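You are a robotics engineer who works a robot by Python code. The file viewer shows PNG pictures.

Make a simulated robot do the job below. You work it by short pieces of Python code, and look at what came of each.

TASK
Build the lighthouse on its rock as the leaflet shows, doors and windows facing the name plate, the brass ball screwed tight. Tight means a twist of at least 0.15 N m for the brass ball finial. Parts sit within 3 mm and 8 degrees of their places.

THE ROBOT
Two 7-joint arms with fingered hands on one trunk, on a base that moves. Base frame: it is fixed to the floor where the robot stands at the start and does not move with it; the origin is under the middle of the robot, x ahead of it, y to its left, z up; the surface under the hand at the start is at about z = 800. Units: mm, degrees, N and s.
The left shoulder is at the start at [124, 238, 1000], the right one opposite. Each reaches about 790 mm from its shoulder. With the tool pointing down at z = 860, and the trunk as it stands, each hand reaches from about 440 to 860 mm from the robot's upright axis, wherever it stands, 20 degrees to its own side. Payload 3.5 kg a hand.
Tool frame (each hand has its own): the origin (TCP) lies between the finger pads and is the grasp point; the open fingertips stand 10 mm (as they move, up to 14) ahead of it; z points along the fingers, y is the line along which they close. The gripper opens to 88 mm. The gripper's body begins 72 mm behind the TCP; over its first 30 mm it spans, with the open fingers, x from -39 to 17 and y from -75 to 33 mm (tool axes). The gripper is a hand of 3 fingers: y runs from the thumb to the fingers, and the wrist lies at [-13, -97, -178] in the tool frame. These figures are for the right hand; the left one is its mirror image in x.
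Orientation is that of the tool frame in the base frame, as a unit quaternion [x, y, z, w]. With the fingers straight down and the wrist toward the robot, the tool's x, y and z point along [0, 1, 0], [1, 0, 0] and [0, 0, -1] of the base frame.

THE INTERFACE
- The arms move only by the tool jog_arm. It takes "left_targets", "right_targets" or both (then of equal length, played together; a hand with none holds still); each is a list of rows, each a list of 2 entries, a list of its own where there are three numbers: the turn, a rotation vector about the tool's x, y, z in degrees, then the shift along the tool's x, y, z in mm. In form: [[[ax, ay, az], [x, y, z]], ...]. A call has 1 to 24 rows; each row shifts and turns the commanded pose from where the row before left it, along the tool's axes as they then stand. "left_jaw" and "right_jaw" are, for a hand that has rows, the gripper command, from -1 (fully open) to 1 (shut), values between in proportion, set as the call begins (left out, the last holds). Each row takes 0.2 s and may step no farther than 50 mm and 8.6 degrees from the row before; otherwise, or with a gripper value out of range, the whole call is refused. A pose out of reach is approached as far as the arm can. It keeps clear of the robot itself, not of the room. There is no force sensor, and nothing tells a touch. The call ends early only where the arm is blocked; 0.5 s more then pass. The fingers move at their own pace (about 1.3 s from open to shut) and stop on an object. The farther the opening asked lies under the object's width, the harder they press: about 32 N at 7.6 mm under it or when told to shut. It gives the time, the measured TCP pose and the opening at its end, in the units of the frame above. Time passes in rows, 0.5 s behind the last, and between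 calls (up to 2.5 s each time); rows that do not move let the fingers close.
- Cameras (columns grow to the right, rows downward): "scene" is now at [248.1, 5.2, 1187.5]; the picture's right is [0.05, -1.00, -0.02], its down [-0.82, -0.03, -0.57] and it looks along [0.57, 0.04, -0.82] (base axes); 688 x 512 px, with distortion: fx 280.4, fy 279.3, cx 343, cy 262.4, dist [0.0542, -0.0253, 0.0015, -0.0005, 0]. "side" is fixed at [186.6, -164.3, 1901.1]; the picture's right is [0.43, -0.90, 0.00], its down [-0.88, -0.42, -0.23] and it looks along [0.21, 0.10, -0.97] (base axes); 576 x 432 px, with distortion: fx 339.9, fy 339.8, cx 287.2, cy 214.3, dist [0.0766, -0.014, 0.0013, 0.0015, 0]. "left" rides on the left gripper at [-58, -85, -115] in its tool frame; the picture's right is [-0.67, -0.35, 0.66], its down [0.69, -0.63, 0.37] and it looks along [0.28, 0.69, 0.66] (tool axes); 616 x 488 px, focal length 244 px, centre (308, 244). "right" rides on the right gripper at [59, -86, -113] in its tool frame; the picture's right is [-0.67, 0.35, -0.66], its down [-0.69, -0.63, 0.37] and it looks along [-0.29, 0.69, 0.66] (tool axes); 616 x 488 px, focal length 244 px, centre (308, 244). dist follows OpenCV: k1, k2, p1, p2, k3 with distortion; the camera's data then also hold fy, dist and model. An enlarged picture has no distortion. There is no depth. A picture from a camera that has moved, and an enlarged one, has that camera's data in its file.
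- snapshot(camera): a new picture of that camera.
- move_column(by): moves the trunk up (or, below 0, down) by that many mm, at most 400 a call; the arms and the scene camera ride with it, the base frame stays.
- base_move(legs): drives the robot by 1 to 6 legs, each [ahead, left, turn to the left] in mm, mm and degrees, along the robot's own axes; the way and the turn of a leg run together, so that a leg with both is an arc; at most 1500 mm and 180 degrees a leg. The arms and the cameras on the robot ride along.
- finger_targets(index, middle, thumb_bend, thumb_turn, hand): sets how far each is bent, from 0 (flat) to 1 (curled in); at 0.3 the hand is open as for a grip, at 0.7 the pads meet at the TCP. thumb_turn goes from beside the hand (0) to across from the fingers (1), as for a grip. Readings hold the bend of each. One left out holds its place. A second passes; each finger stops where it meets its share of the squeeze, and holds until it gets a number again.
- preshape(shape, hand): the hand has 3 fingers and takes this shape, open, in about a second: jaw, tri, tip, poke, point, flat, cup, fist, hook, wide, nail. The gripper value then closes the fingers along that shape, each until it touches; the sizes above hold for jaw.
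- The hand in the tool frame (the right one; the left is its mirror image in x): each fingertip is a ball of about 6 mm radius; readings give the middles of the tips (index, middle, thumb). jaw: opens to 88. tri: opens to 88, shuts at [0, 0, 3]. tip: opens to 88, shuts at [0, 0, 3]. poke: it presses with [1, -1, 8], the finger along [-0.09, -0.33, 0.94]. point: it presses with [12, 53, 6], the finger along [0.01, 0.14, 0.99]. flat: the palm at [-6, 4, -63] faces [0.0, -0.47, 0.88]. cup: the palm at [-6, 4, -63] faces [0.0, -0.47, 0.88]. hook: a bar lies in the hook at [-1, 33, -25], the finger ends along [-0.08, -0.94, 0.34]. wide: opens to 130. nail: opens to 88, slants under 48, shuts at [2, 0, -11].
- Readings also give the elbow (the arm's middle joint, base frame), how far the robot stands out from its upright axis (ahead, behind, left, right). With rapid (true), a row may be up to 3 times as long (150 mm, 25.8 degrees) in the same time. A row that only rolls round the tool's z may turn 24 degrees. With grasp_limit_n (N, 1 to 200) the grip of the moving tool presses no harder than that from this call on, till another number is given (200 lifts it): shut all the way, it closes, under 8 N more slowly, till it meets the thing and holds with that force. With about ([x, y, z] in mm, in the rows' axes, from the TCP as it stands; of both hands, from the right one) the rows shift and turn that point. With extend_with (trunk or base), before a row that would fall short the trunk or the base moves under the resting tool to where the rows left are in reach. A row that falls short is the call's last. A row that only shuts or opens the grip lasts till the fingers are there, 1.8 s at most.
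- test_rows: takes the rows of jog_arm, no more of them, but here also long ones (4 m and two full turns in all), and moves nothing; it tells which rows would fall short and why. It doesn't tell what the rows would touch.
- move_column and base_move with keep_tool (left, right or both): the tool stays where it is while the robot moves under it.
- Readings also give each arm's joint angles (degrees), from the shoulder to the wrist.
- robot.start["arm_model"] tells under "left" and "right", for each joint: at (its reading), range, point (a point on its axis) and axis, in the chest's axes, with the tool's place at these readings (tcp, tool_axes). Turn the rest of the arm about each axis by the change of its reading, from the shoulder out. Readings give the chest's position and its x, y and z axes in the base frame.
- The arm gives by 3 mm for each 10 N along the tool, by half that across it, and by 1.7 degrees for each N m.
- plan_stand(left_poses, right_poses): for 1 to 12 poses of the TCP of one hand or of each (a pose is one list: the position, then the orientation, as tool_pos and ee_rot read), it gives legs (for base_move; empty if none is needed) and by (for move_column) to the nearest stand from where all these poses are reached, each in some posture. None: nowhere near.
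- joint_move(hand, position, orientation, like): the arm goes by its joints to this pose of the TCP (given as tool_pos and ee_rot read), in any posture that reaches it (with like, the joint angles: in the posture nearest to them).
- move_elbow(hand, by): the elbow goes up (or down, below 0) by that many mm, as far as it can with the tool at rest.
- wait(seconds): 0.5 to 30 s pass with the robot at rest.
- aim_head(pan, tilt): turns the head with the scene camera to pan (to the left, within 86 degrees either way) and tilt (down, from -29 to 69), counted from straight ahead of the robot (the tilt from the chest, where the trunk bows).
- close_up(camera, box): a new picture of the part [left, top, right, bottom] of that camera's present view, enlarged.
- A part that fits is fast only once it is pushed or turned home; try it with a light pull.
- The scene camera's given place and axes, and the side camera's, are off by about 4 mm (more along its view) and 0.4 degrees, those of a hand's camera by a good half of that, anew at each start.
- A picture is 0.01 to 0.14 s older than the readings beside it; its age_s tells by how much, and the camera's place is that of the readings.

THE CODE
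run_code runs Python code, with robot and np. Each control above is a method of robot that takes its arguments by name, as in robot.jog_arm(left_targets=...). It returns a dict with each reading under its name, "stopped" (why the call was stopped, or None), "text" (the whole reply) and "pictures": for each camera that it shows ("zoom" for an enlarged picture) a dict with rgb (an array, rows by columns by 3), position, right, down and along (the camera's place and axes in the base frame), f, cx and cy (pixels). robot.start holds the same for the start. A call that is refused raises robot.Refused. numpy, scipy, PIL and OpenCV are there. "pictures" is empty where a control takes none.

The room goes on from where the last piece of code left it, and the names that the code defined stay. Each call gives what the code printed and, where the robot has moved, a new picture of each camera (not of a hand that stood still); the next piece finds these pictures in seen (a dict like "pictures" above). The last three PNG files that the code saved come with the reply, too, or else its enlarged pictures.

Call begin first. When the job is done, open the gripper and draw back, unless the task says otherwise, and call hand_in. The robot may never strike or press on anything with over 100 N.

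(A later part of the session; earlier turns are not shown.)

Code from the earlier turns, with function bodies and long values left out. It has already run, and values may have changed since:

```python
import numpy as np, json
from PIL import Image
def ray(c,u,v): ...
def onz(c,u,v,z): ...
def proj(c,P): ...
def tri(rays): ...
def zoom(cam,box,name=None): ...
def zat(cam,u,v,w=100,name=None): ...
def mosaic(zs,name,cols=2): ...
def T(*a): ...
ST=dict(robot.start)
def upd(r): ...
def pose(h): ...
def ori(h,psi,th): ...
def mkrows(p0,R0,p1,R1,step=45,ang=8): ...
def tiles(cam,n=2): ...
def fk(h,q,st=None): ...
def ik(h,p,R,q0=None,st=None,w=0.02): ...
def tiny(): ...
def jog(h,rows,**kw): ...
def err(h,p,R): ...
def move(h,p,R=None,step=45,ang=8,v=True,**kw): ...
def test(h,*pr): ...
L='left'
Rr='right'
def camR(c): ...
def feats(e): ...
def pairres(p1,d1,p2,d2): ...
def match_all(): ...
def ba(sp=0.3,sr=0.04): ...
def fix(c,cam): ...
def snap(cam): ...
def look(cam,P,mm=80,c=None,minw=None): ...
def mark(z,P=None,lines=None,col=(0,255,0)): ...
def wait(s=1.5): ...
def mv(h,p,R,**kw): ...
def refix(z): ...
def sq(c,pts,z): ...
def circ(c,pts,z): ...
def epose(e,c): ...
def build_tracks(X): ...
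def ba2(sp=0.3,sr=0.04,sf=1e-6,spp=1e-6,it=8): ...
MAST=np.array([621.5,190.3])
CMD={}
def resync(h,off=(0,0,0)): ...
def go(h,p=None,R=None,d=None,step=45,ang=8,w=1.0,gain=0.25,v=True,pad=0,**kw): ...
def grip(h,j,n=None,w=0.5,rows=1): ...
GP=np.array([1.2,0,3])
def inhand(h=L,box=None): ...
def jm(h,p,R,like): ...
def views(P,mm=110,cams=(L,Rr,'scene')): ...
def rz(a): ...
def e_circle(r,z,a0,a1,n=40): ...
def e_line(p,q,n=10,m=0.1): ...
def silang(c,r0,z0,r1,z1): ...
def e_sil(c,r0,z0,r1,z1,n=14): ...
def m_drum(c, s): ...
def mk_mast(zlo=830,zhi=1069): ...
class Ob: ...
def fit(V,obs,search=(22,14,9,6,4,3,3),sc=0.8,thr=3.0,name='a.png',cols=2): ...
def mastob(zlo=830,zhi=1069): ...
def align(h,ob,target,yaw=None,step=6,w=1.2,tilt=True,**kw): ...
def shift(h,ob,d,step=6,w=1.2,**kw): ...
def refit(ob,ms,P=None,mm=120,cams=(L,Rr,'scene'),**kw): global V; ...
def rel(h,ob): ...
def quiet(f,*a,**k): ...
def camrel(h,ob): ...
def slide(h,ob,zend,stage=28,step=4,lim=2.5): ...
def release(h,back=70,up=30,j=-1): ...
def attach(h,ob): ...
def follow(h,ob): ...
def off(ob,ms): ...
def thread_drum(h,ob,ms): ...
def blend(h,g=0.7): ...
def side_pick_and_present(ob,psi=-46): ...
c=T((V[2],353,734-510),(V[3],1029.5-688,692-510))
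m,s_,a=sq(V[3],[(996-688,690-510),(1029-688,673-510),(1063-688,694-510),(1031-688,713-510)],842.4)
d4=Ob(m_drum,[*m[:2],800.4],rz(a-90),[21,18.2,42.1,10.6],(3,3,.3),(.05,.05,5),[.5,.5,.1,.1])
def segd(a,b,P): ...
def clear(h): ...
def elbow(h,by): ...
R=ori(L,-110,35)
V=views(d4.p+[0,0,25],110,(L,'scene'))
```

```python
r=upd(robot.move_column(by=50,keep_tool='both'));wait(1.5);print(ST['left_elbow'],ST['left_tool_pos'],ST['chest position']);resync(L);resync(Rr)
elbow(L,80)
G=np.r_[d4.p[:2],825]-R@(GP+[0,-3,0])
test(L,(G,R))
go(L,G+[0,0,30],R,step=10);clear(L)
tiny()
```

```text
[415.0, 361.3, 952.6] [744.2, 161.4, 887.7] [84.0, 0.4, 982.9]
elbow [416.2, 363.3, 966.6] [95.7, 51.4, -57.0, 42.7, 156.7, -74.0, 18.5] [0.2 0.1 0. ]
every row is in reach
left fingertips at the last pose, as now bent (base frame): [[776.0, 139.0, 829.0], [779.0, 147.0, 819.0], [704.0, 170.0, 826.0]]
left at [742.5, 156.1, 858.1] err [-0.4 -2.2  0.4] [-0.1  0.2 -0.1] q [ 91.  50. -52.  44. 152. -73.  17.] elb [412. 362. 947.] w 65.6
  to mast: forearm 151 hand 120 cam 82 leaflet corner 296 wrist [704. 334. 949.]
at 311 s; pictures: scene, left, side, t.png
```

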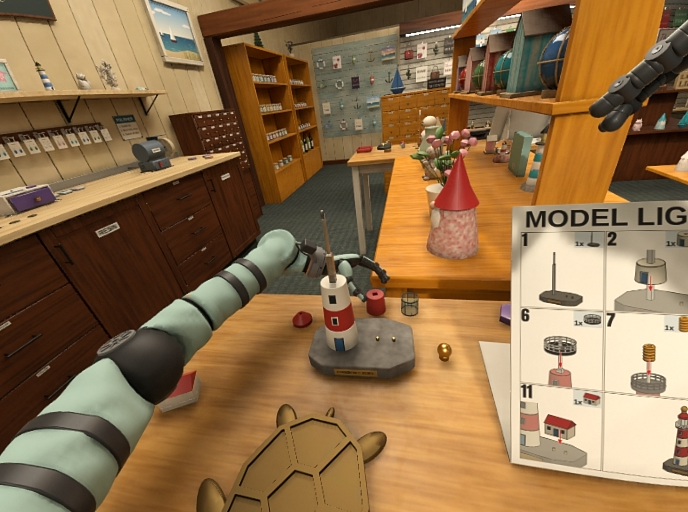

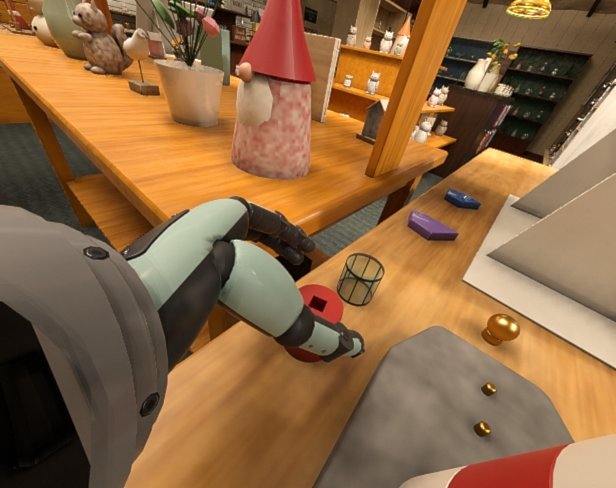

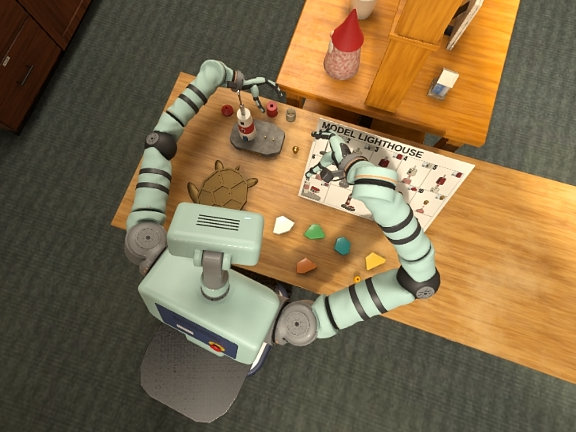

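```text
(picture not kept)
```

```python
blend(L)
go(L,G,R,step=8);clear(L)
grip(L,1,8,w=1.5);attach(L,d4)
go(L,d=[0,0,20],step=7,w=0);go(L,d=[0,0,45],step=15);clear(L)
Image.fromarray(inhand()['rgb']).save('a.png')
```

```text
left at [742.7, 159.1, 827.3] err [-0.2  0.8 -0.4] [ 0.2 -0.2  0.4] q [ 86.  46. -44.  42. 145. -74.  16.] elb [411. 358. 924.] w 65.6
  to mast: forearm 151 hand 120 cam 82 leaflet corner 319 wrist [702. 336. 919.]
grip 32.3 [[-4.9, 21.2, 2.8], [9.9, 21.4, 2.9], [-0.6, -24.7, 3.3]] [742.7, 159.0, 827.5]
left at [742.6, 160.0, 847.6] err [-0.3  1.5 -0. ] [ 0.1 -0.2  0.3] q [ 87.  47. -40.  43. 142. -76.  20.] elb [411. 357. 926.] w 31.9
left at [742.7, 160.4, 892.1] err [-0.2  1.9 -0.5] [ 0.1 -0.2  0.3] q [ 90.  48. -40.  45. 142. -78.  25.] elb [414. 363. 949.] w 31.9
  to mast: forearm 153 hand 120 cam 83 leaflet corner 277 wrist [702. 337. 984.]
at 320 s; pictures: scene, left, side, a.png
```

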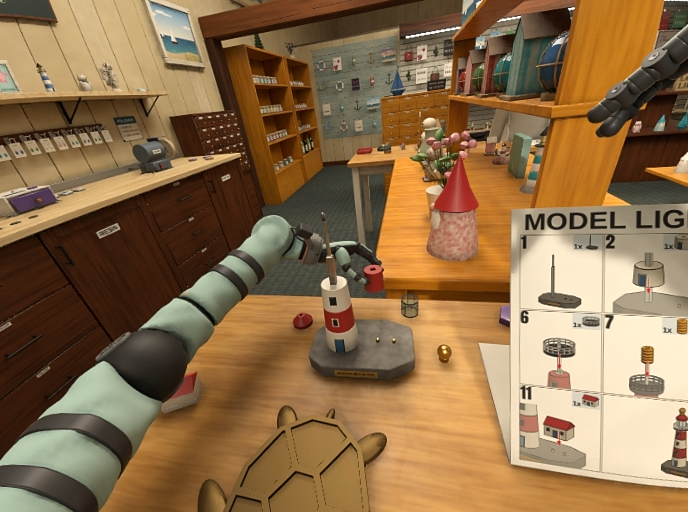

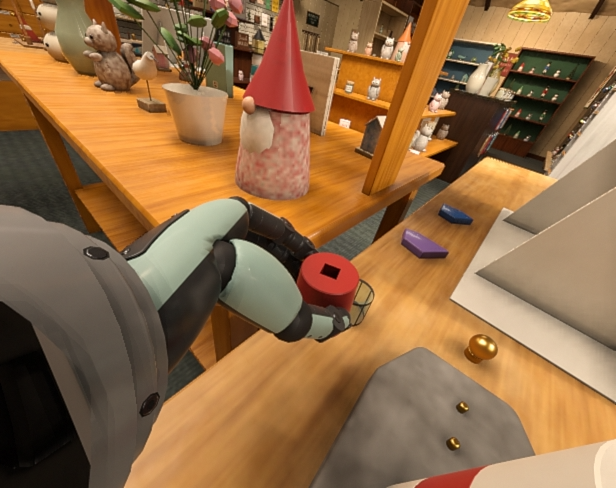

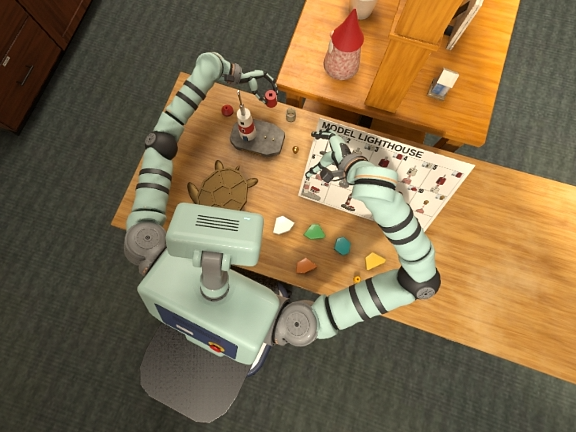

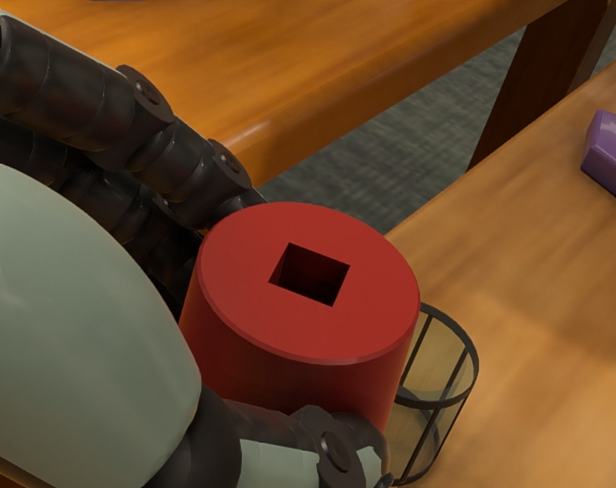

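```python
go(L,[725,265,895],ori(L,-97,35),step=22,w=0);clear(L)
go(L,[640,335,895],ori(L,-100,35),step=25,w=0);clear(L)
R=ori(L,-112,35)
go(L,np.r_[565,340,845]-R@d4.hp,R,step=25);clear(L);blend(L)
follow(L,d4);d4.pr[:]=[3,3,3,3,3,3,.05,.05,.05,.05];V=views(d4.p+[0,0,20],110,(L,'scene',Rr));fit(V,[d4],sc=0.6)
```

```text
left at [723.0, 266.4, 894.3] err [-2.   1.4 -0.7] [ 0.1 -0.4 -0.1] q [ 78.  64. -35.  60. 140. -70.  30.] elb [356. 441. 939.] w 31.9
  to mast: forearm 241 hand 154 cam 149 leaflet corner 356 wrist [645. 430. 985.]
left at [637.0, 336.2, 894.4] err [-3.   1.2 -0.6] [-0.1 -0.3  0.3] q [ 57.  76. -18.  74. 148. -76.  29.] elb [280. 498. 934.] w 31.9
  to mast: forearm 318 hand 198 cam 228 leaflet corner 411 wrist [567. 504. 985.]
left at [566.2, 342.4, 871.9] err [-2.2  1.1 -0.4] [-0.1 -0.1 -0.1] q [ 44.  73.  -1.  80. 154. -93.  30.] elb [252. 509. 898.] w 31.8
  to mast: forearm 342 hand 213 cam 265 leaflet corner 434 wrist [534. 521. 963.]
ob 0 p [562.76 339.43 843.58] tilt [1.38 1.76] yaw -65.0 shape [20.77 18.17 42.05 10.58] sd [0.39 0.44 0.45 0.17 0.15 1.08]
inliers 0.83 cam [ 0.6  0.3  0.2 -0.3 -0.  -0.1 -0.3 -0.2 -0.1]
at 325 s; pictures: scene, left, side, a.png
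```

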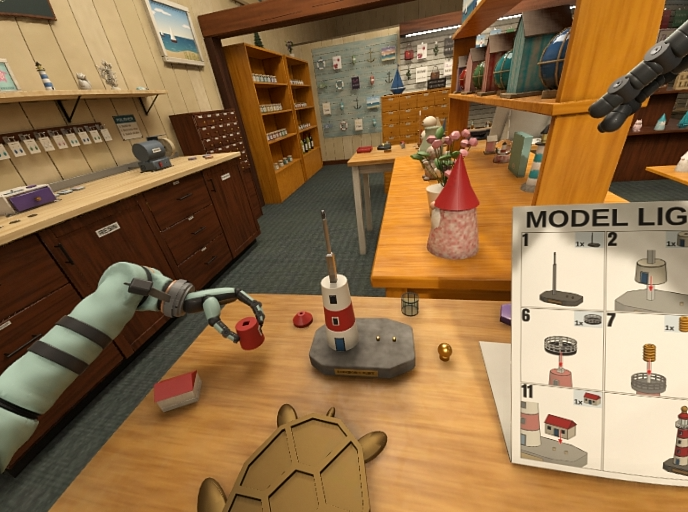

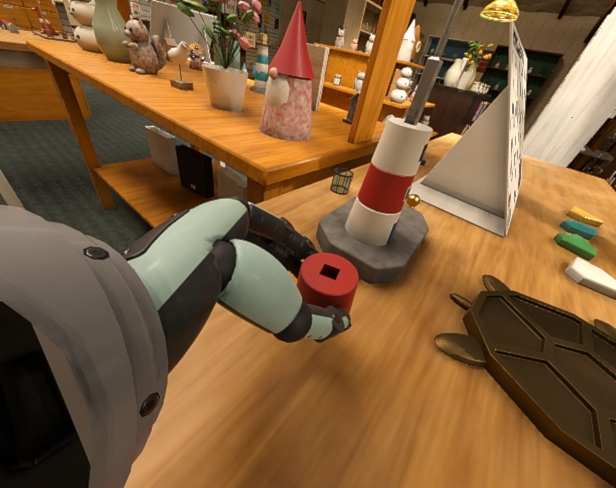

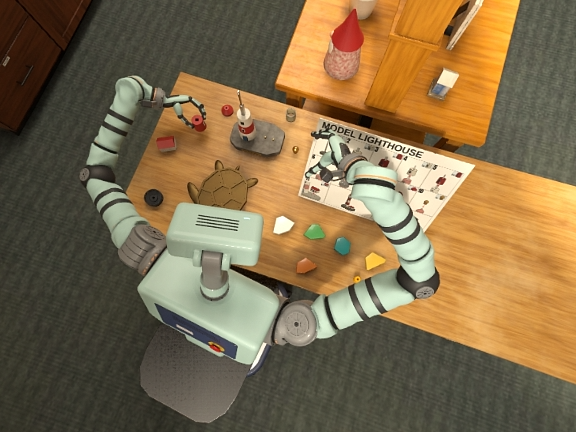

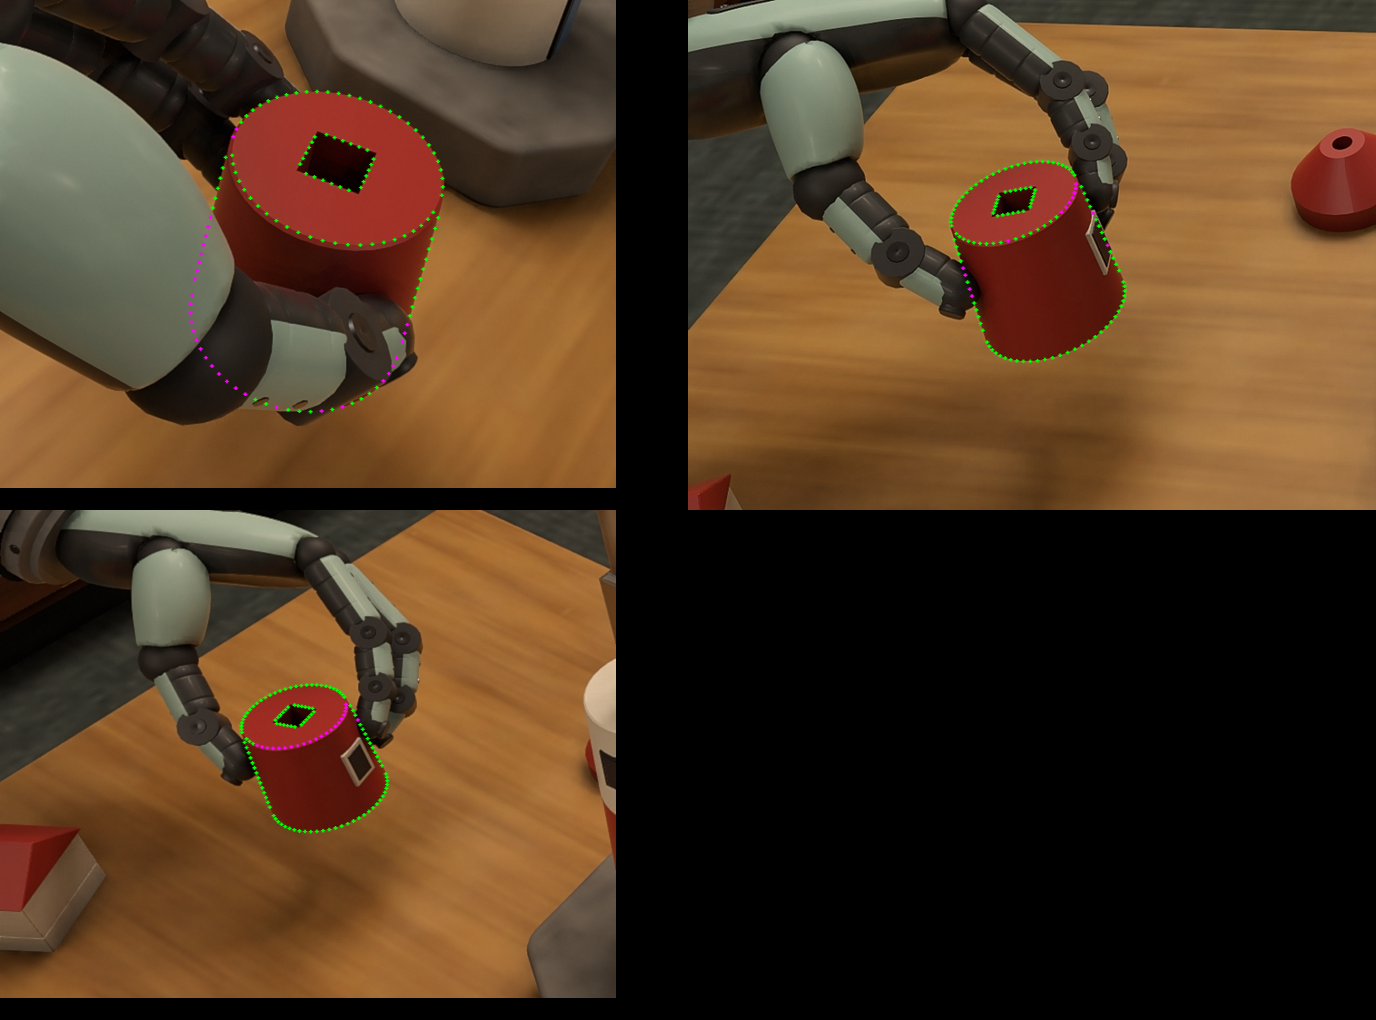

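```python
elbow(L,50)
follow(L,d4) if False else None
align(L,d4,[562,340,807],None,step=12,w=0.3)
shift(L,d4,[0,0,-7.2],step=2.5,w=0.5)
grip(L,-0.6,w=0.6)
go(L,d=[0,0,75],step=20,w=0)
go(L,[640,335,905],ori(L,-100,35),step=30,w=0,left_jaw=-0.4)
go(L,[725,265,905],ori(L,-97,35),step=25,w=0)
go(L,[745,170,900],ori(L,-108,35),step=25);clear(L);blend(L)
def m_cyl(c,s):
    r,h=s;a,b=silang(c,r,0,r,h);E=e_sil(c,r,0,r,h)
    E.append(e_circle(r,0,a-b,a+b,30));E.append(e_circle(r,h,a+b,a-b+2*np.pi,30));return E
gl=Ob(m_cyl,[749.5,89,800.3],np.eye(3),[16.5,32],(4,4,.3),(.05,.05,.01),[1,3])
V=views(gl.p+[0,0,15],80,(L,'scene',Rr));fit(V,[gl],sc=0.6,search=(30,22,14,9,6,4,3))
```

```text
elbow [244.4, 515.9, 930.7] [45.5, 80.4, -12.7, 79.8, 161.9, -84.9, 21.3] [-0.5   0.25 -0.08]
Traceback (most recent call last):
  File "code54", line 4, in <module>
    align(L,d4,[562,340,807],None,step=12,w=0.3)
    ~~~~~^^^^^^^^^^^^^^^^^^^^^^^^^^^^^^^^^^^^^^^
  File "code31", line 10, in align
    return go(h,p0+d,dR@R0,step=step,w=w,gain=0,**kw)
  File "code20", line 14, in go
    if w and not r.get('stopped'): wait(w)
                                   ~~~~^^^
  File "code14", line 2, in wait
    def wait(s=1.5): return upd(robot.wait(seconds=s))
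                                ~~~~~~~~~~^^^^^^^^^^^
Refused: 0.3 is not a number from 0.5 to 30
at 328 s; pictures: scene, left, side
```

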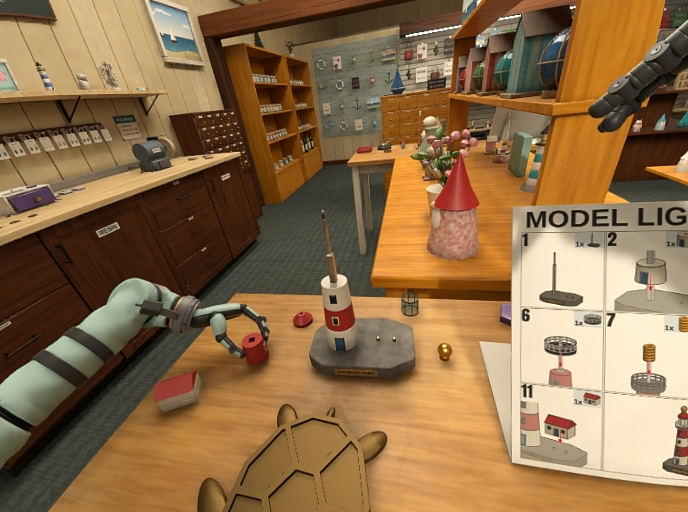

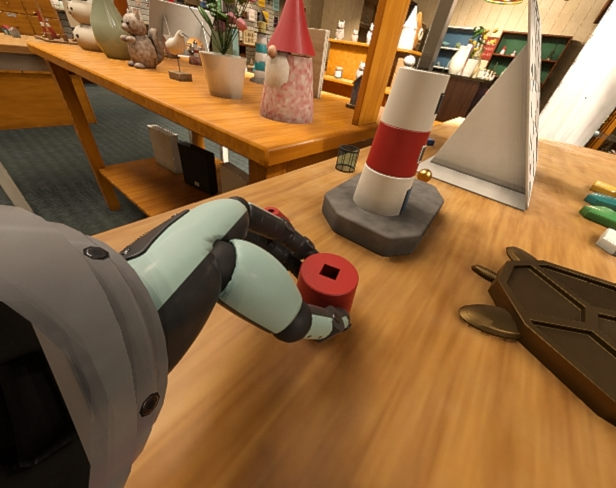

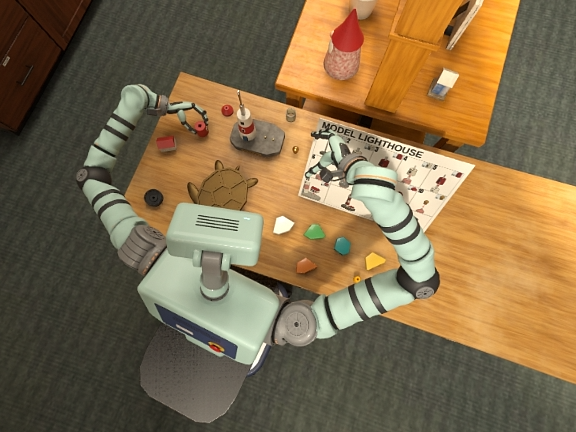

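```python
def wait(s=1.5): return upd(robot.wait(seconds=max(0.5,s)))
wait(0.5);resync(L);print(ST['left_tool_pos'])
shift(L,d4,[0,0,-7.2],step=2.5,w=0.5)
grip(L,-0.6,w=0.6)
go(L,d=[0,0,75],step=20,w=0)
go(L,[640,335,905],ori(L,-100,35),step=30,w=0,left_jaw=-0.4)
go(L,[725,265,905],ori(L,-97,35),step=25,w=0)
go(L,[745,170,900],ori(L,-108,35),step=25);clear(L);blend(L)
def m_cyl(c,s):
    r,h=s;a,b=silang(c,r,0,r,h);E=e_sil(c,r,0,r,h)
    E.append(e_circle(r,0,a-b,a+b,30));E.append(e_circle(r,h,a+b,a-b+2*np.pi,30));return E
gl=Ob(m_cyl,[749.5,89,800.3],np.eye(3),[16.5,32],(4,4,.3),(.05,.05,.01),[1,3])
V=views(gl.p+[0,0,15],80,(L,'scene',Rr));fit(V,[gl],sc=0.6,search=(30,22,14,9,6,4,3))
```

```text
[565.7, 340.8, 835.1]
left at [565.9, 341.2, 828.1] err [0.2 0.4 0.2] [-0.2 -0.  -0.1] q [ 40.  71.  -4.  80. 151. -88.  22.] elb [242. 507. 886.] w 31.8
grip 71.9 [[-4.6, 42.1, 4.6], [10.2, 41.1, 4.1], [-0.5, -41.9, 2.9]] [565.8, 341.4, 827.9]
left at [565.3, 342.4, 904.0] err [-0.4  1.6  1.1] [-0.2 -0.  -0.1] q [ 46.  75.  -1.  81. 154. -94.  33.] elb [252. 508. 914.] w 71.9
left at [639.6, 336.5, 905.1] err [-0.4  1.5  0.1] [-0. -0. -0.] q [ 57.  70.  -7.  73. 142. -85.  37.] elb [294. 489. 909.] w 61.4
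left at [725.7, 266.6, 903.2] err [ 0.7  1.6 -1.8] [-0.  -0.2 -0. ] q [ 76.  57. -18.  59. 128. -80.  38.] elb [367. 423. 916.] w 63.3
left at [745.6, 172.8, 901.1] err [0.6 2.8 1.1] [-0.1 -0.2  0. ] q [ 87.  44. -22.  45. 128. -86.  32.] elb [413. 355. 930.] w 63.3
  to mast: forearm 160 hand 125 cam 91 leaflet corner 282 wrist [700. 349. 992.]
ob 0 p [750.11  87.97 800.31] tilt [-0.  0.] yaw 0.0 shape [17.4  32.16] sd [0.44 0.37 0.27 0.05 0.05 0.01]
inliers 0.93 cam [ 0.6 -0.5  0.3 -1.  -0.9 -1.3  0.4  1.4  1. ]
at 338 s; pictures: scene, left, side, a.png
```

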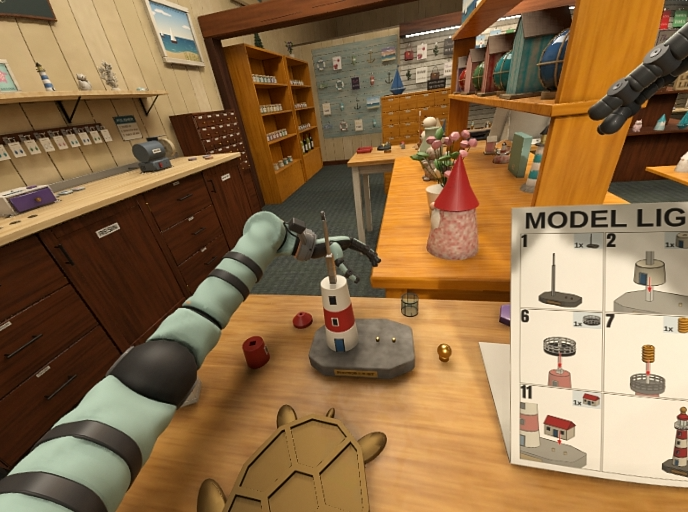

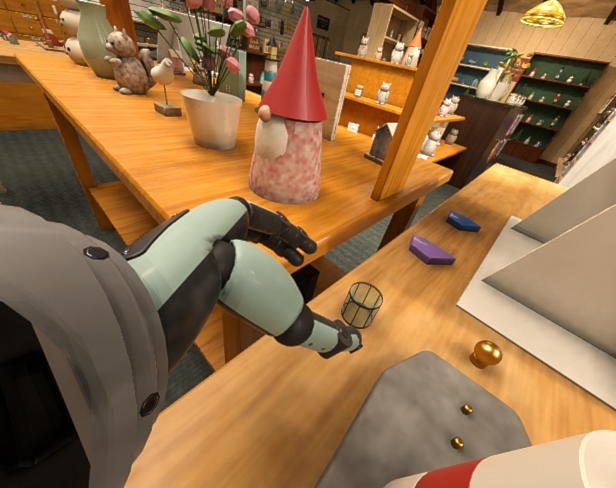

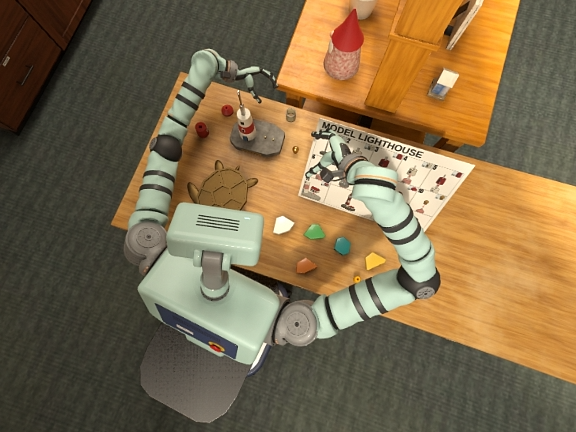

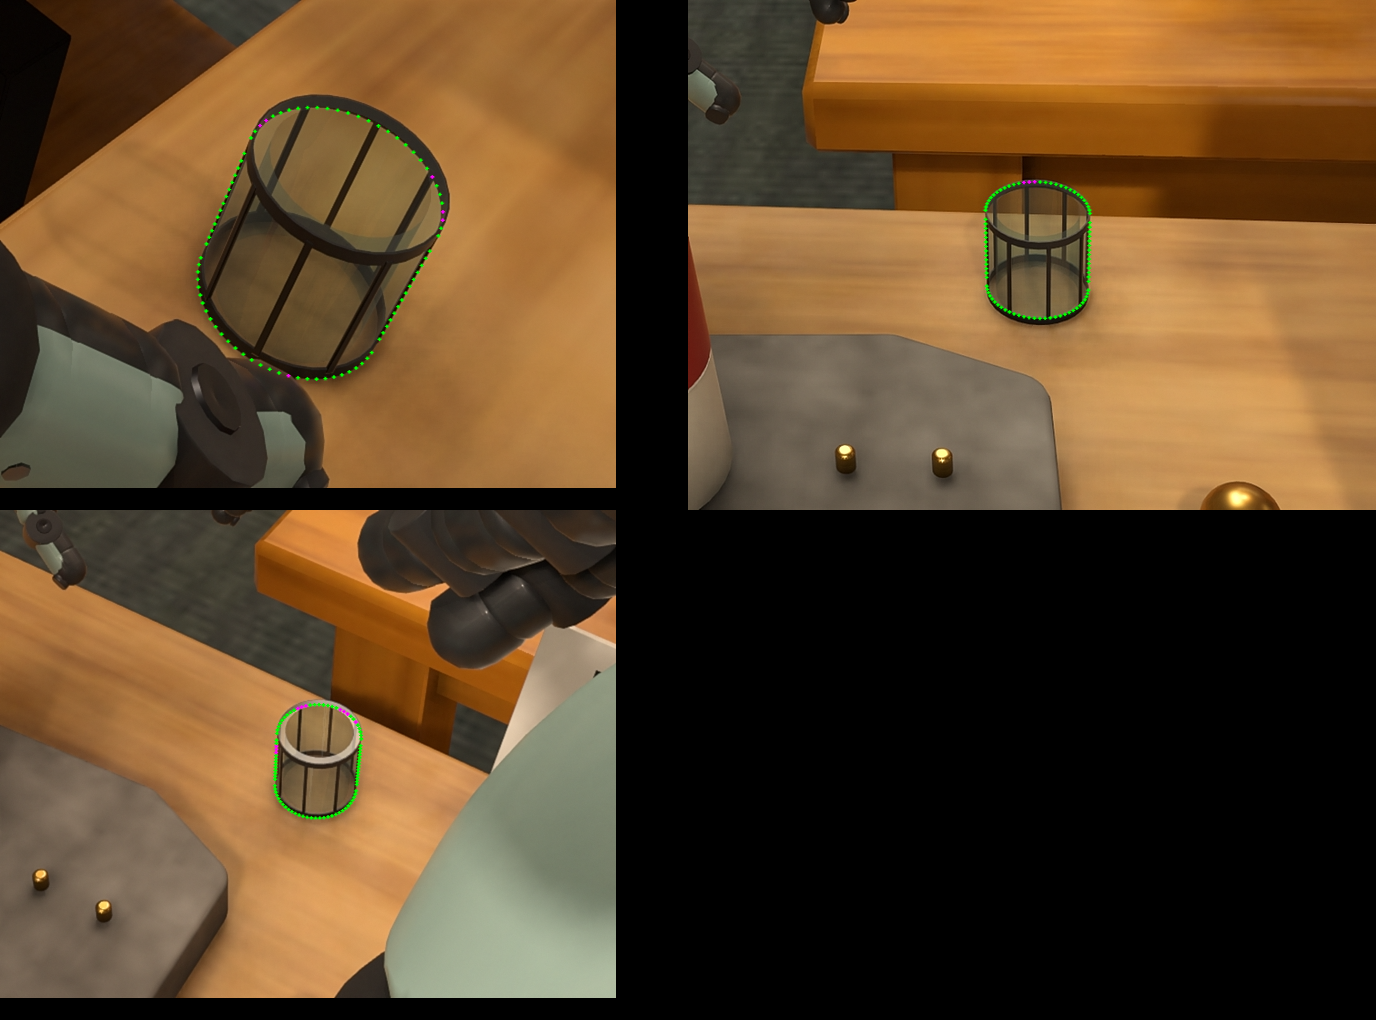

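```python
gl.shape[:]=[17.5,34];gl.p[:2]=[750.3,88.2]
R=ori(L,-115,38);G=np.r_[gl.p[:2],820]-R@(GP+[0,-2,0])
test(L,(G+[0,0,60],R),(G,R))
q,e=ik(L,G,R);print(q,e,fk(L,q)[2][3])
tiny()
```

```text
every row is in reach
left fingertips at the last pose, as now bent (base frame): [[784.0, 66.0, 824.0], [788.0, 74.0, 814.0], [718.0, 100.0, 821.0]]
[ 94.77  28.6  -23.99  19.77 124.86 -84.65  12.17] 0.06114173105209913 [440.45 263.2  936.21]
at 338 s; pictures: scene, side, t.png
```

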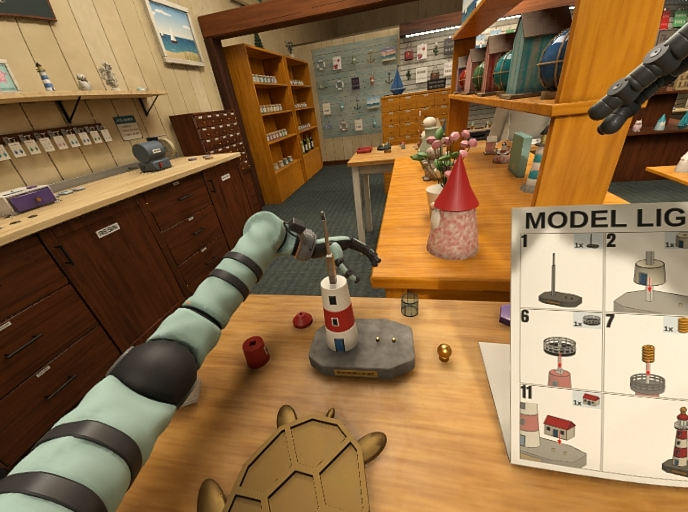

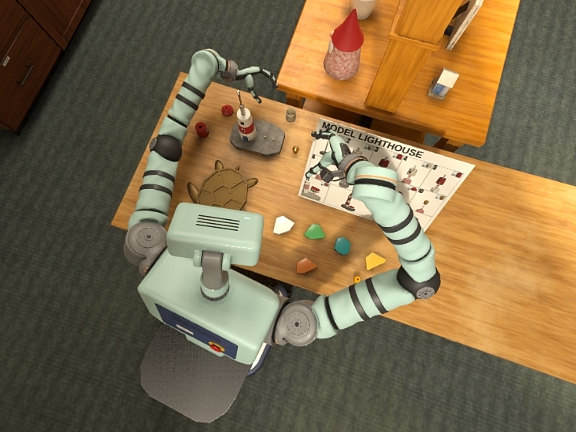

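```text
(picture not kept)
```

```python
r=upd(robot.move_column(by=-30,keep_tool='both'));wait(1.5);print(ST['left_elbow'],ST['left_tool_pos'],ST['chest position']);resync(L);resync(Rr)
elbow(L,40)
R=ori(L,-113,34);G=np.r_[gl.p[:2],820]-R@(GP+[0,-2,0])
go(L,G+[0,35,55],R,step=15);clear(L)
go(L,G+[0,0,42],R,step=12);clear(L)
tiny()
```

```text
[422.3, 371.6, 899.9] [744.2, 173.5, 900.4] [99.7, 0.5, 948.6]
elbow [416.4, 390.6, 936.3] [96.7, 57.8, -46.1, 53.8, 146.2, -74.9, 31.1] [ 0.1  0.2 -0.2]
left at [752.1, 121.5, 876.5] err [-0.8 -2.6 -1.2] [-0.1  0.1 -0.1] q [ 98.  47. -41.  45. 142. -80.  29.] elb [440. 348. 920.] w 63.3
  to mast: forearm 127 hand 125 cam 81 leaflet corner 264 wrist [724. 302. 965.]
left at [753.6, 89.3, 865.0] err [0.7 0.2 0.3] [-0.1  0.1 -0.1] q [ 97.  44. -42.  47. 139. -75.  30.] elb [444. 331. 911.] w 63.3
  to mast: forearm 100 hand 119 cam 79 leaflet corner 255 wrist [725. 270. 954.]
at 347 s; pictures: scene, left, side, t.png
```

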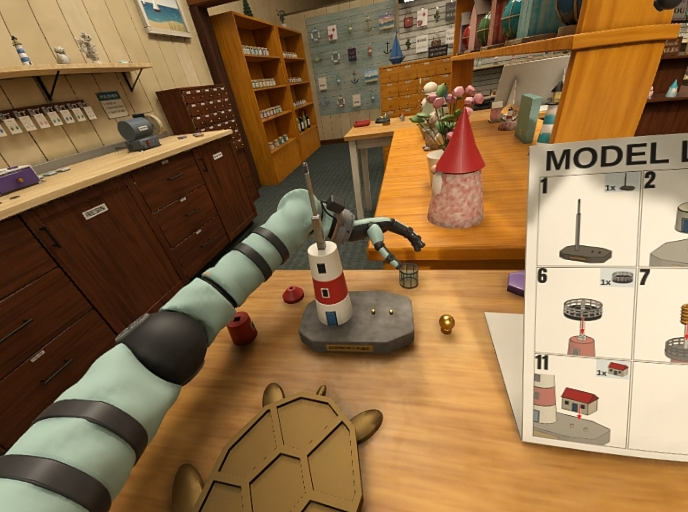

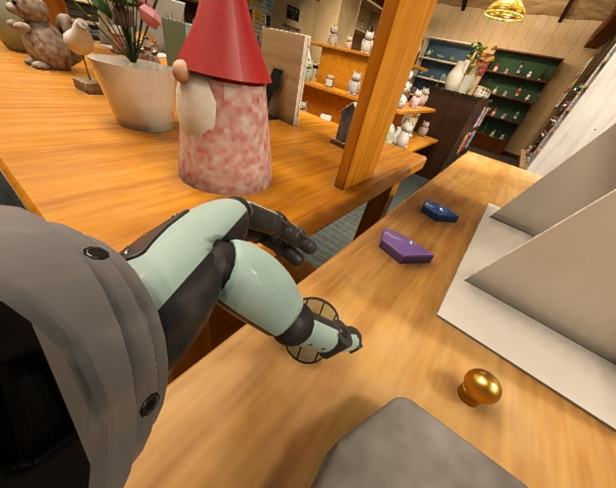

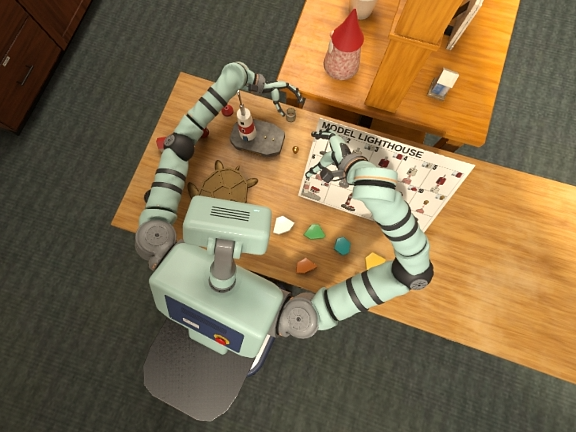

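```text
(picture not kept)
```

```python
def d4clear():
    p,R_=pose(L);w=p+R_@[13,-97,-178];e=np.array(ST['left_elbow']);print('  forearm axis to waiting drum top %.0f'%min(segd(e,w,np.array([562,340+k,842.])) for k in(-18,0,18)))
elbow(L,45);clear(L)
go(L,G+[0,0,20],R,step=8);clear(L);d4clear()
elbow(L,25)
go(L,G,R,step=7);clear(L);d4clear()
grip(L,1,6,w=1.5);attach(L,gl)
go(L,d=[0,0,20],step=7,w=0);go(L,d=[0,0,45],step=15);clear(L)
Image.fromarray(inhand()['rgb']).save('a.png')
```

```text
elbow [442.0, 340.6, 946.6] [104.1, 49.1, -64.9, 47.0, 158.6, -66.9, 19.9] [ 0.16 -0.84 -0.25]
  to mast: forearm 102 hand 119 cam 79 leaflet corner 255 wrist [725. 269. 953.]
left at [752.6, 89.7, 843.4] err [-0.3  0.6  0.7] [-0.1  0.1 -0.1] q [101.  48. -61.  47. 155. -67.  19.] elb [441. 346. 928.] w 63.3
  to mast: forearm 104 hand 118 cam 78 leaflet corner 271 wrist [724. 270. 932.]
  forearm axis to waiting drum top 88
elbow [441.2, 345.2, 938.5] [103.5, 49.5, -69.1, 47.4, 162.4, -64.1, 15.3] [-0.09  0.76  0.15]
left at [753.8, 89.1, 822.7] err [0.9 0.  0. ] [ 0.1 -0.  -0.1] q [100.  47. -64.  46. 159. -65.  15.] elb [442. 338. 922.] w 63.3
  to mast: forearm 101 hand 119 cam 79 leaflet corner 288 wrist [725. 269. 912.]
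  forearm axis to waiting drum top 77
grip 26.4 [[-5.7, 18.7, 3.5], [9.0, 17.2, 2.6], [0.3, -22.6, 3.0]] [753.8, 89.1, 822.7]
left at [752.6, 89.5, 843.8] err [-0.5  0.4  1.1] [ 0.1 -0.  -0.1] q [100.  48. -60.  47. 155. -67.  19.] elb [443. 341. 927.] w 26.2
left at [753.3, 90.5, 888.7] err [0.2 1.4 1. ] [ 0.1 -0.  -0.1] q [101.  47. -49.  46. 145. -74.  28.] elb [443. 334. 935.] w 26.2
  to mast: forearm 101 hand 119 cam 79 leaflet corner 238 wrist [725. 271. 978.]
at 361 s; pictures: scene, left, side, a.png
```

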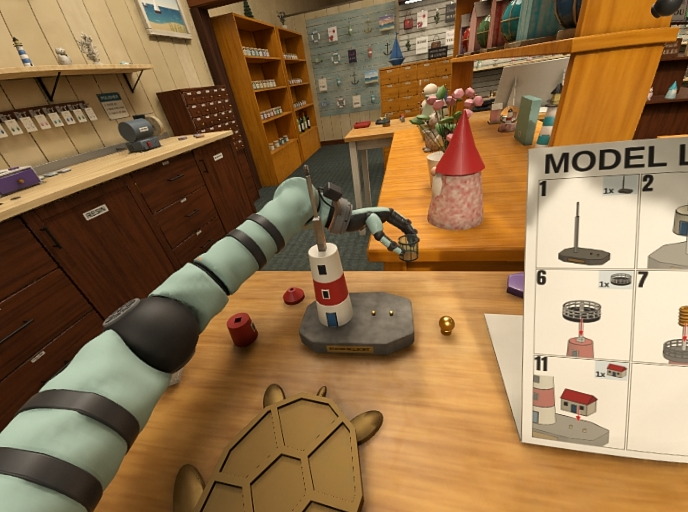

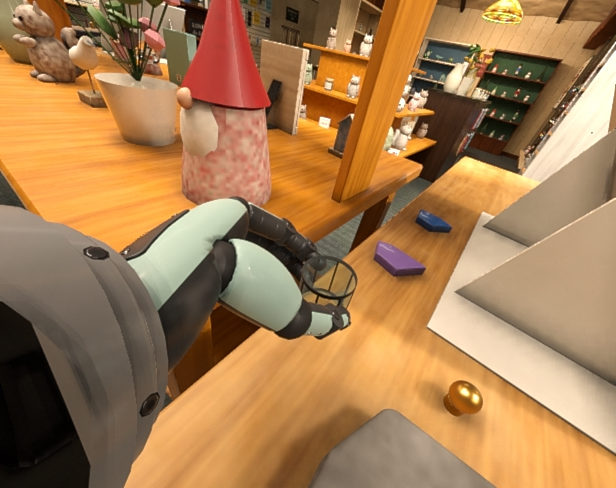

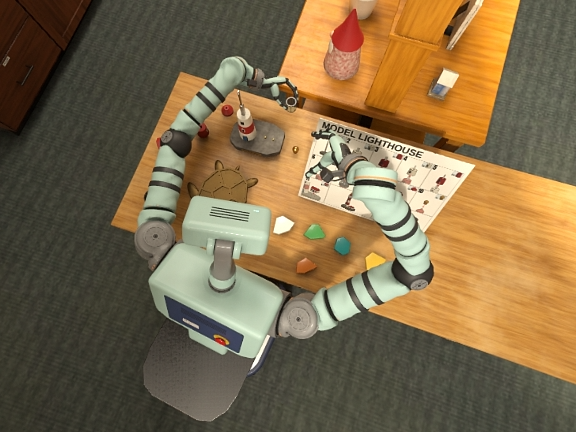

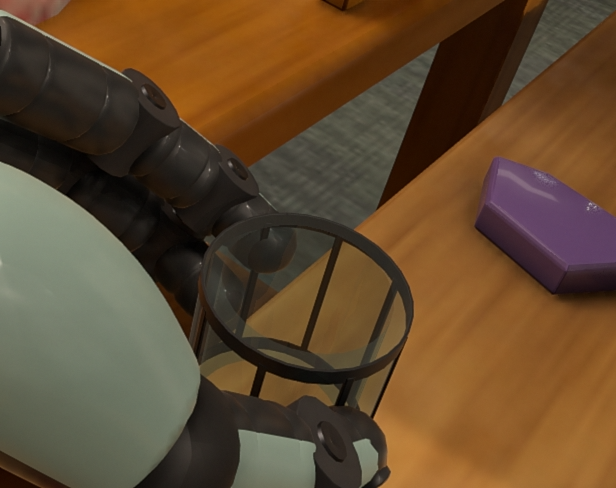

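```python
go(L,[745,170,905],ori(L,-108,34),step=22,w=0);clear(L)
go(L,[725,265,915],ori(L,-95,34),step=25,w=0);clear(L)
go(L,[660,330,915],ori(L,-80,34),step=25);clear(L)
r=upd(robot.move_column(by=150,keep_tool='both'));wait(1.5);print(ST['left_elbow'],ST['left_tool_pos'],ST['chest position'],ST['trunk travel left (down, up)']);resync(L);resync(Rr)
upd(robot.aim_head(pan=20,tilt=35))
R=ori(L,-70,34)
go(L,np.r_[655,400,850]-R@gl.hp,R,step=25);blend(L)
follow(L,gl);gl.pr[:]=[3,3,3,3,3,.01,.1,.3];V=views(gl.p+[0,0,18],80,(L,'scene',Rr));fit(V,[gl],sc=0.5,search=(14,9,6,4,3))
```

```text
left at [743.2, 171.3, 904.7] err [-1.8  1.3 -0.3] [-0.2 -0.2 -0.1] q [ 96.  56. -42.  53. 144. -77.  33.] elb [419. 389. 932.] w 26.3
  to mast: forearm 168 hand 123 cam 91 leaflet corner 278 wrist [699. 349. 993.]
left at [724.3, 265.5, 916.4] err [-0.7  0.5  1.4] [-0.1 -0.  -0.4] q [ 86.  72. -38.  67. 142. -69.  39.] elb [363. 458. 936.] w 26.3
  to mast: forearm 240 hand 154 cam 148 leaflet corner 346 wrist [ 642.  429. 1005.]
left at [659.5, 331.6, 914.6] err [-0.5  1.6 -0.4] [-0.1  0.2 -0.2] q [ 64.  96. -31.  92. 141. -45.  44.] elb [252. 522. 976.] w 27.2
  to mast: forearm 290 hand 187 cam 197 leaflet corner 399 wrist [ 538.  468. 1003.]
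[246.3, 477.0, 1039.6] [658.2, 331.0, 915.2] [27.2, 1.1, 1119.9] [-200.0, 255.0]
left at [657.0, 404.6, 872.0] err [ 0.1  1.5 -0.4] [0.1 0.1 0.1] q [ 44.  64. -34.  61. 137. -38.  14.] elb [ 230.  482. 1020.] w 28.1
ob 0 p [656.28 401.03 849.21] tilt [-3.12  1.07] yaw 43.2 shape [17.56 34.23] sd [0.44 0.43 0.5  0.56 0.59 0.01]
inliers 0.56 cam [ 0.3  0.2  0.3  0.1 -0.4 -0.3 -0.5  0.2 -0. ]
at 374 s; pictures: scene, left, side, a.png
```

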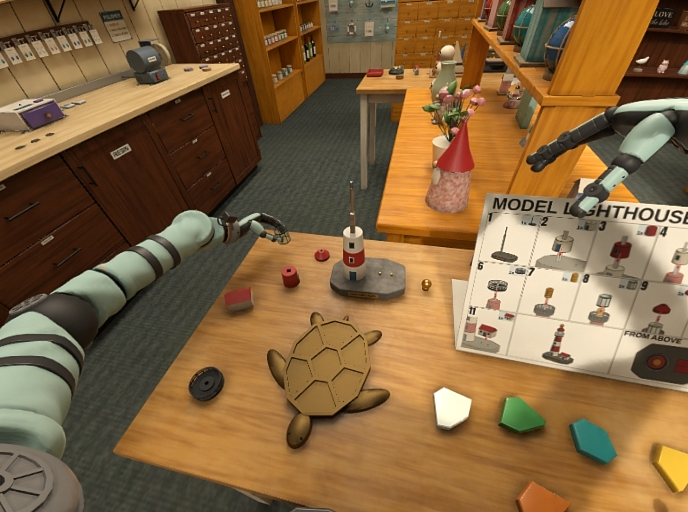

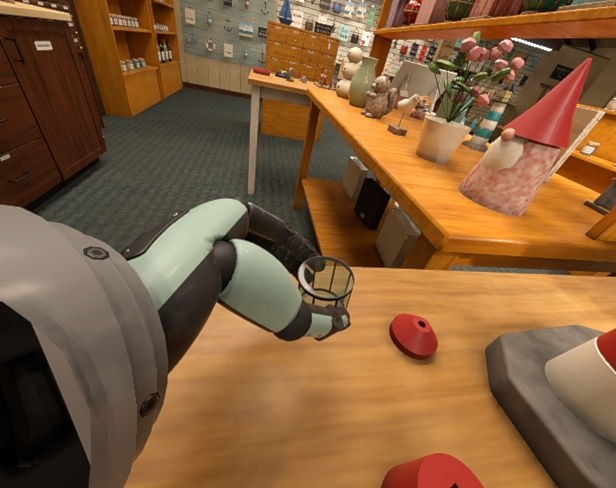

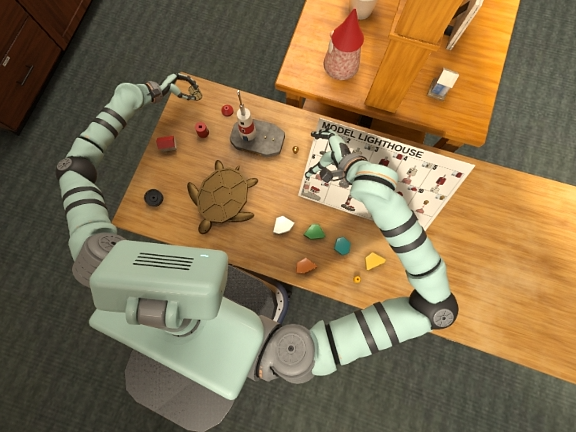

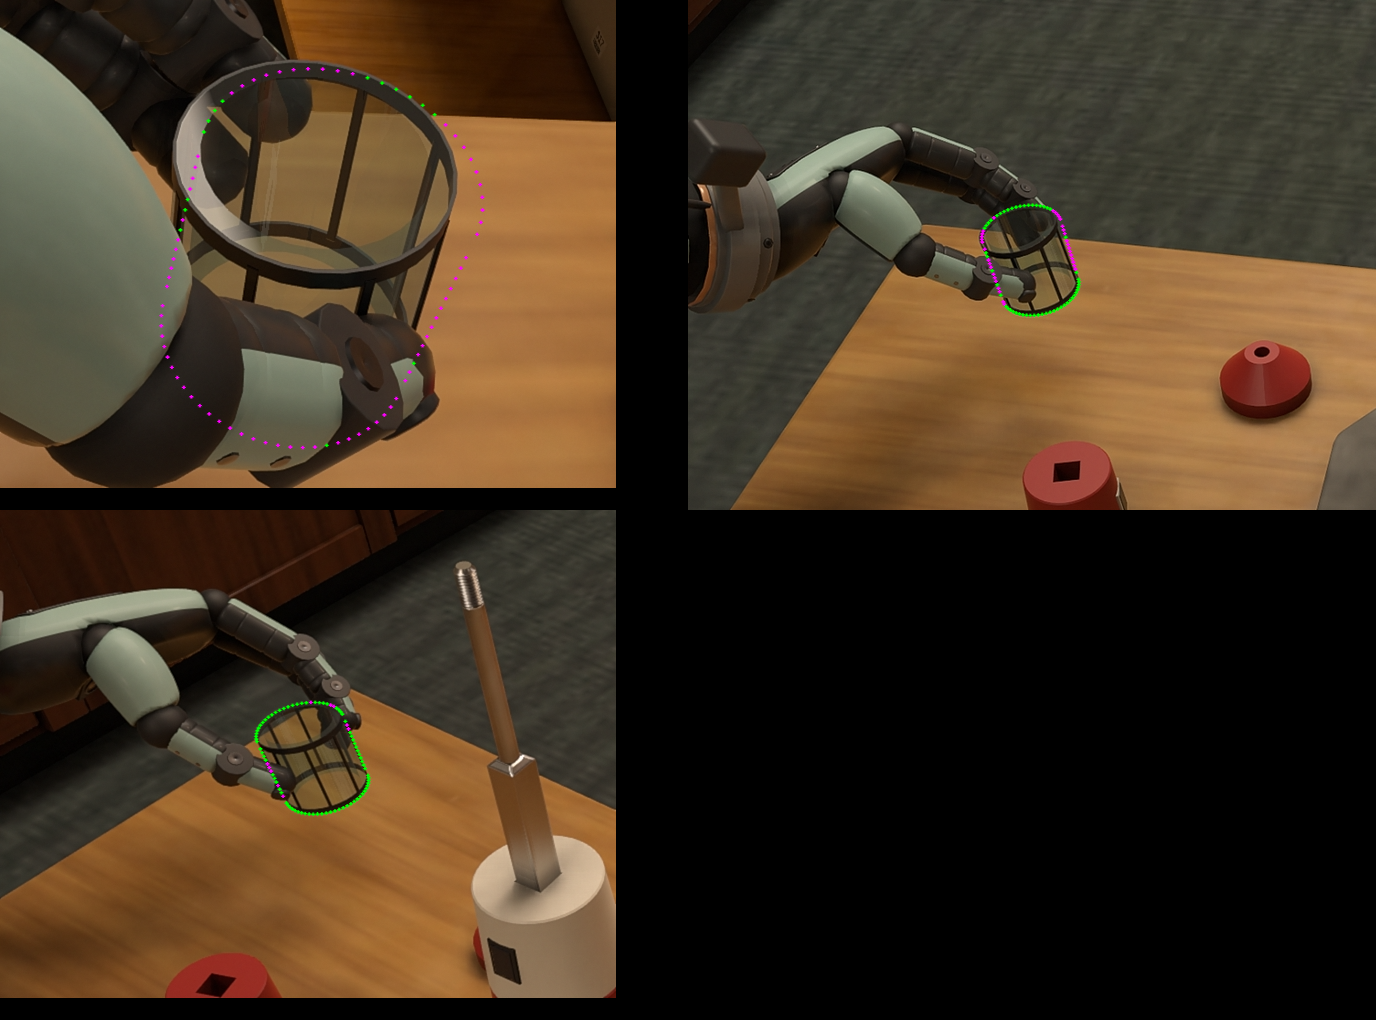

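```python
fit(V,[gl],sc=0.5,search=(45,35,25,14,9,6,4,3),name=None)
assert np.linalg.norm(gl.tilt())<9
align(L,gl,[655,400,807],None,step=12,w=0.5)
shift(L,gl,[0,0,-7.2],step=2.5,w=0.5)
grip(L,-0.4,w=0.6)
go(L,d=[0,0,75],step=20,w=0)
R=ori(L,-50,90)
go(L,np.r_[562,340,890]-R@[1.2,-3,0],R,step=25,left_jaw=-0.5);blend(L)
d4.p[:]=[562,340,800.4];d4.R=rz(-65);d4.pr[:]=[4,4,.5,.05,.05,5,.05,.05,.05,.05];V=views(d4.p+[0,0,25],110,(L,Rr));fit(V,[d4],search=(30,20,12,8,5,3,3),sc=0.5)
```

```text
ob 0 p [657.06 401.68 848.02] tilt [-2.06  4.62] yaw 43.2 shape [17.62 34.65] sd [0.44 0.42 0.47 0.4  0.54 0.01]
inliers 0.68 cam [ 0.  -0.2 -0.1  0.1 -0.1 -0.  -0.1  0.2  0.2]
left at [656.4, 399.5, 832.4] err [ 0.6 -1.1  1.2] [ 0.  -0.3  0. ] q [ 44.  62. -37.  59. 131. -35.  13.] elb [ 236.  474. 1009.] w 28.1
left at [657.1, 399.3, 823.7] err [ 1.3 -1.3 -0.3] [-0.  -0.4  0. ] q [ 44.  61. -36.  57. 132. -36.  12.] elb [ 234.  470. 1002.] w 28.1
grip 63.1 [[-5.6, 36.2, 3.3], [9.0, 36.6, 3.8], [0.6, -37.5, 2.8]] [657.1, 399.3, 823.7]
left at [655.9, 400.5, 899.6] err [ 0.1 -0.1  0.6] [-0.  -0.4  0. ] q [ 49.  70. -42.  66. 130. -35.  24.] elb [ 229.  490. 1054.] w 63.1
left at [565.4, 340.7, 889.2] err [ 0.3 -0.3 -0.8] [-0.2 -0.2 -0.1] q [ 82.  76. -81. 105.  79. -90. 125.] elb [ 271.  473. 1150.] w 67.8
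ob 0 p [563.4  340.15 800.06] tilt [0. 0.] yaw -64.3 shape [20.77 18.15 42.04 10.59] sd [0.36 0.45 0.36 0.05 0.05 1.18]
inliers 0.92 cam [ 0.3 -0.8 -0.4 -0.3  0.8  0.8]
at 384 s; pictures: scene, left, side, a.png
```

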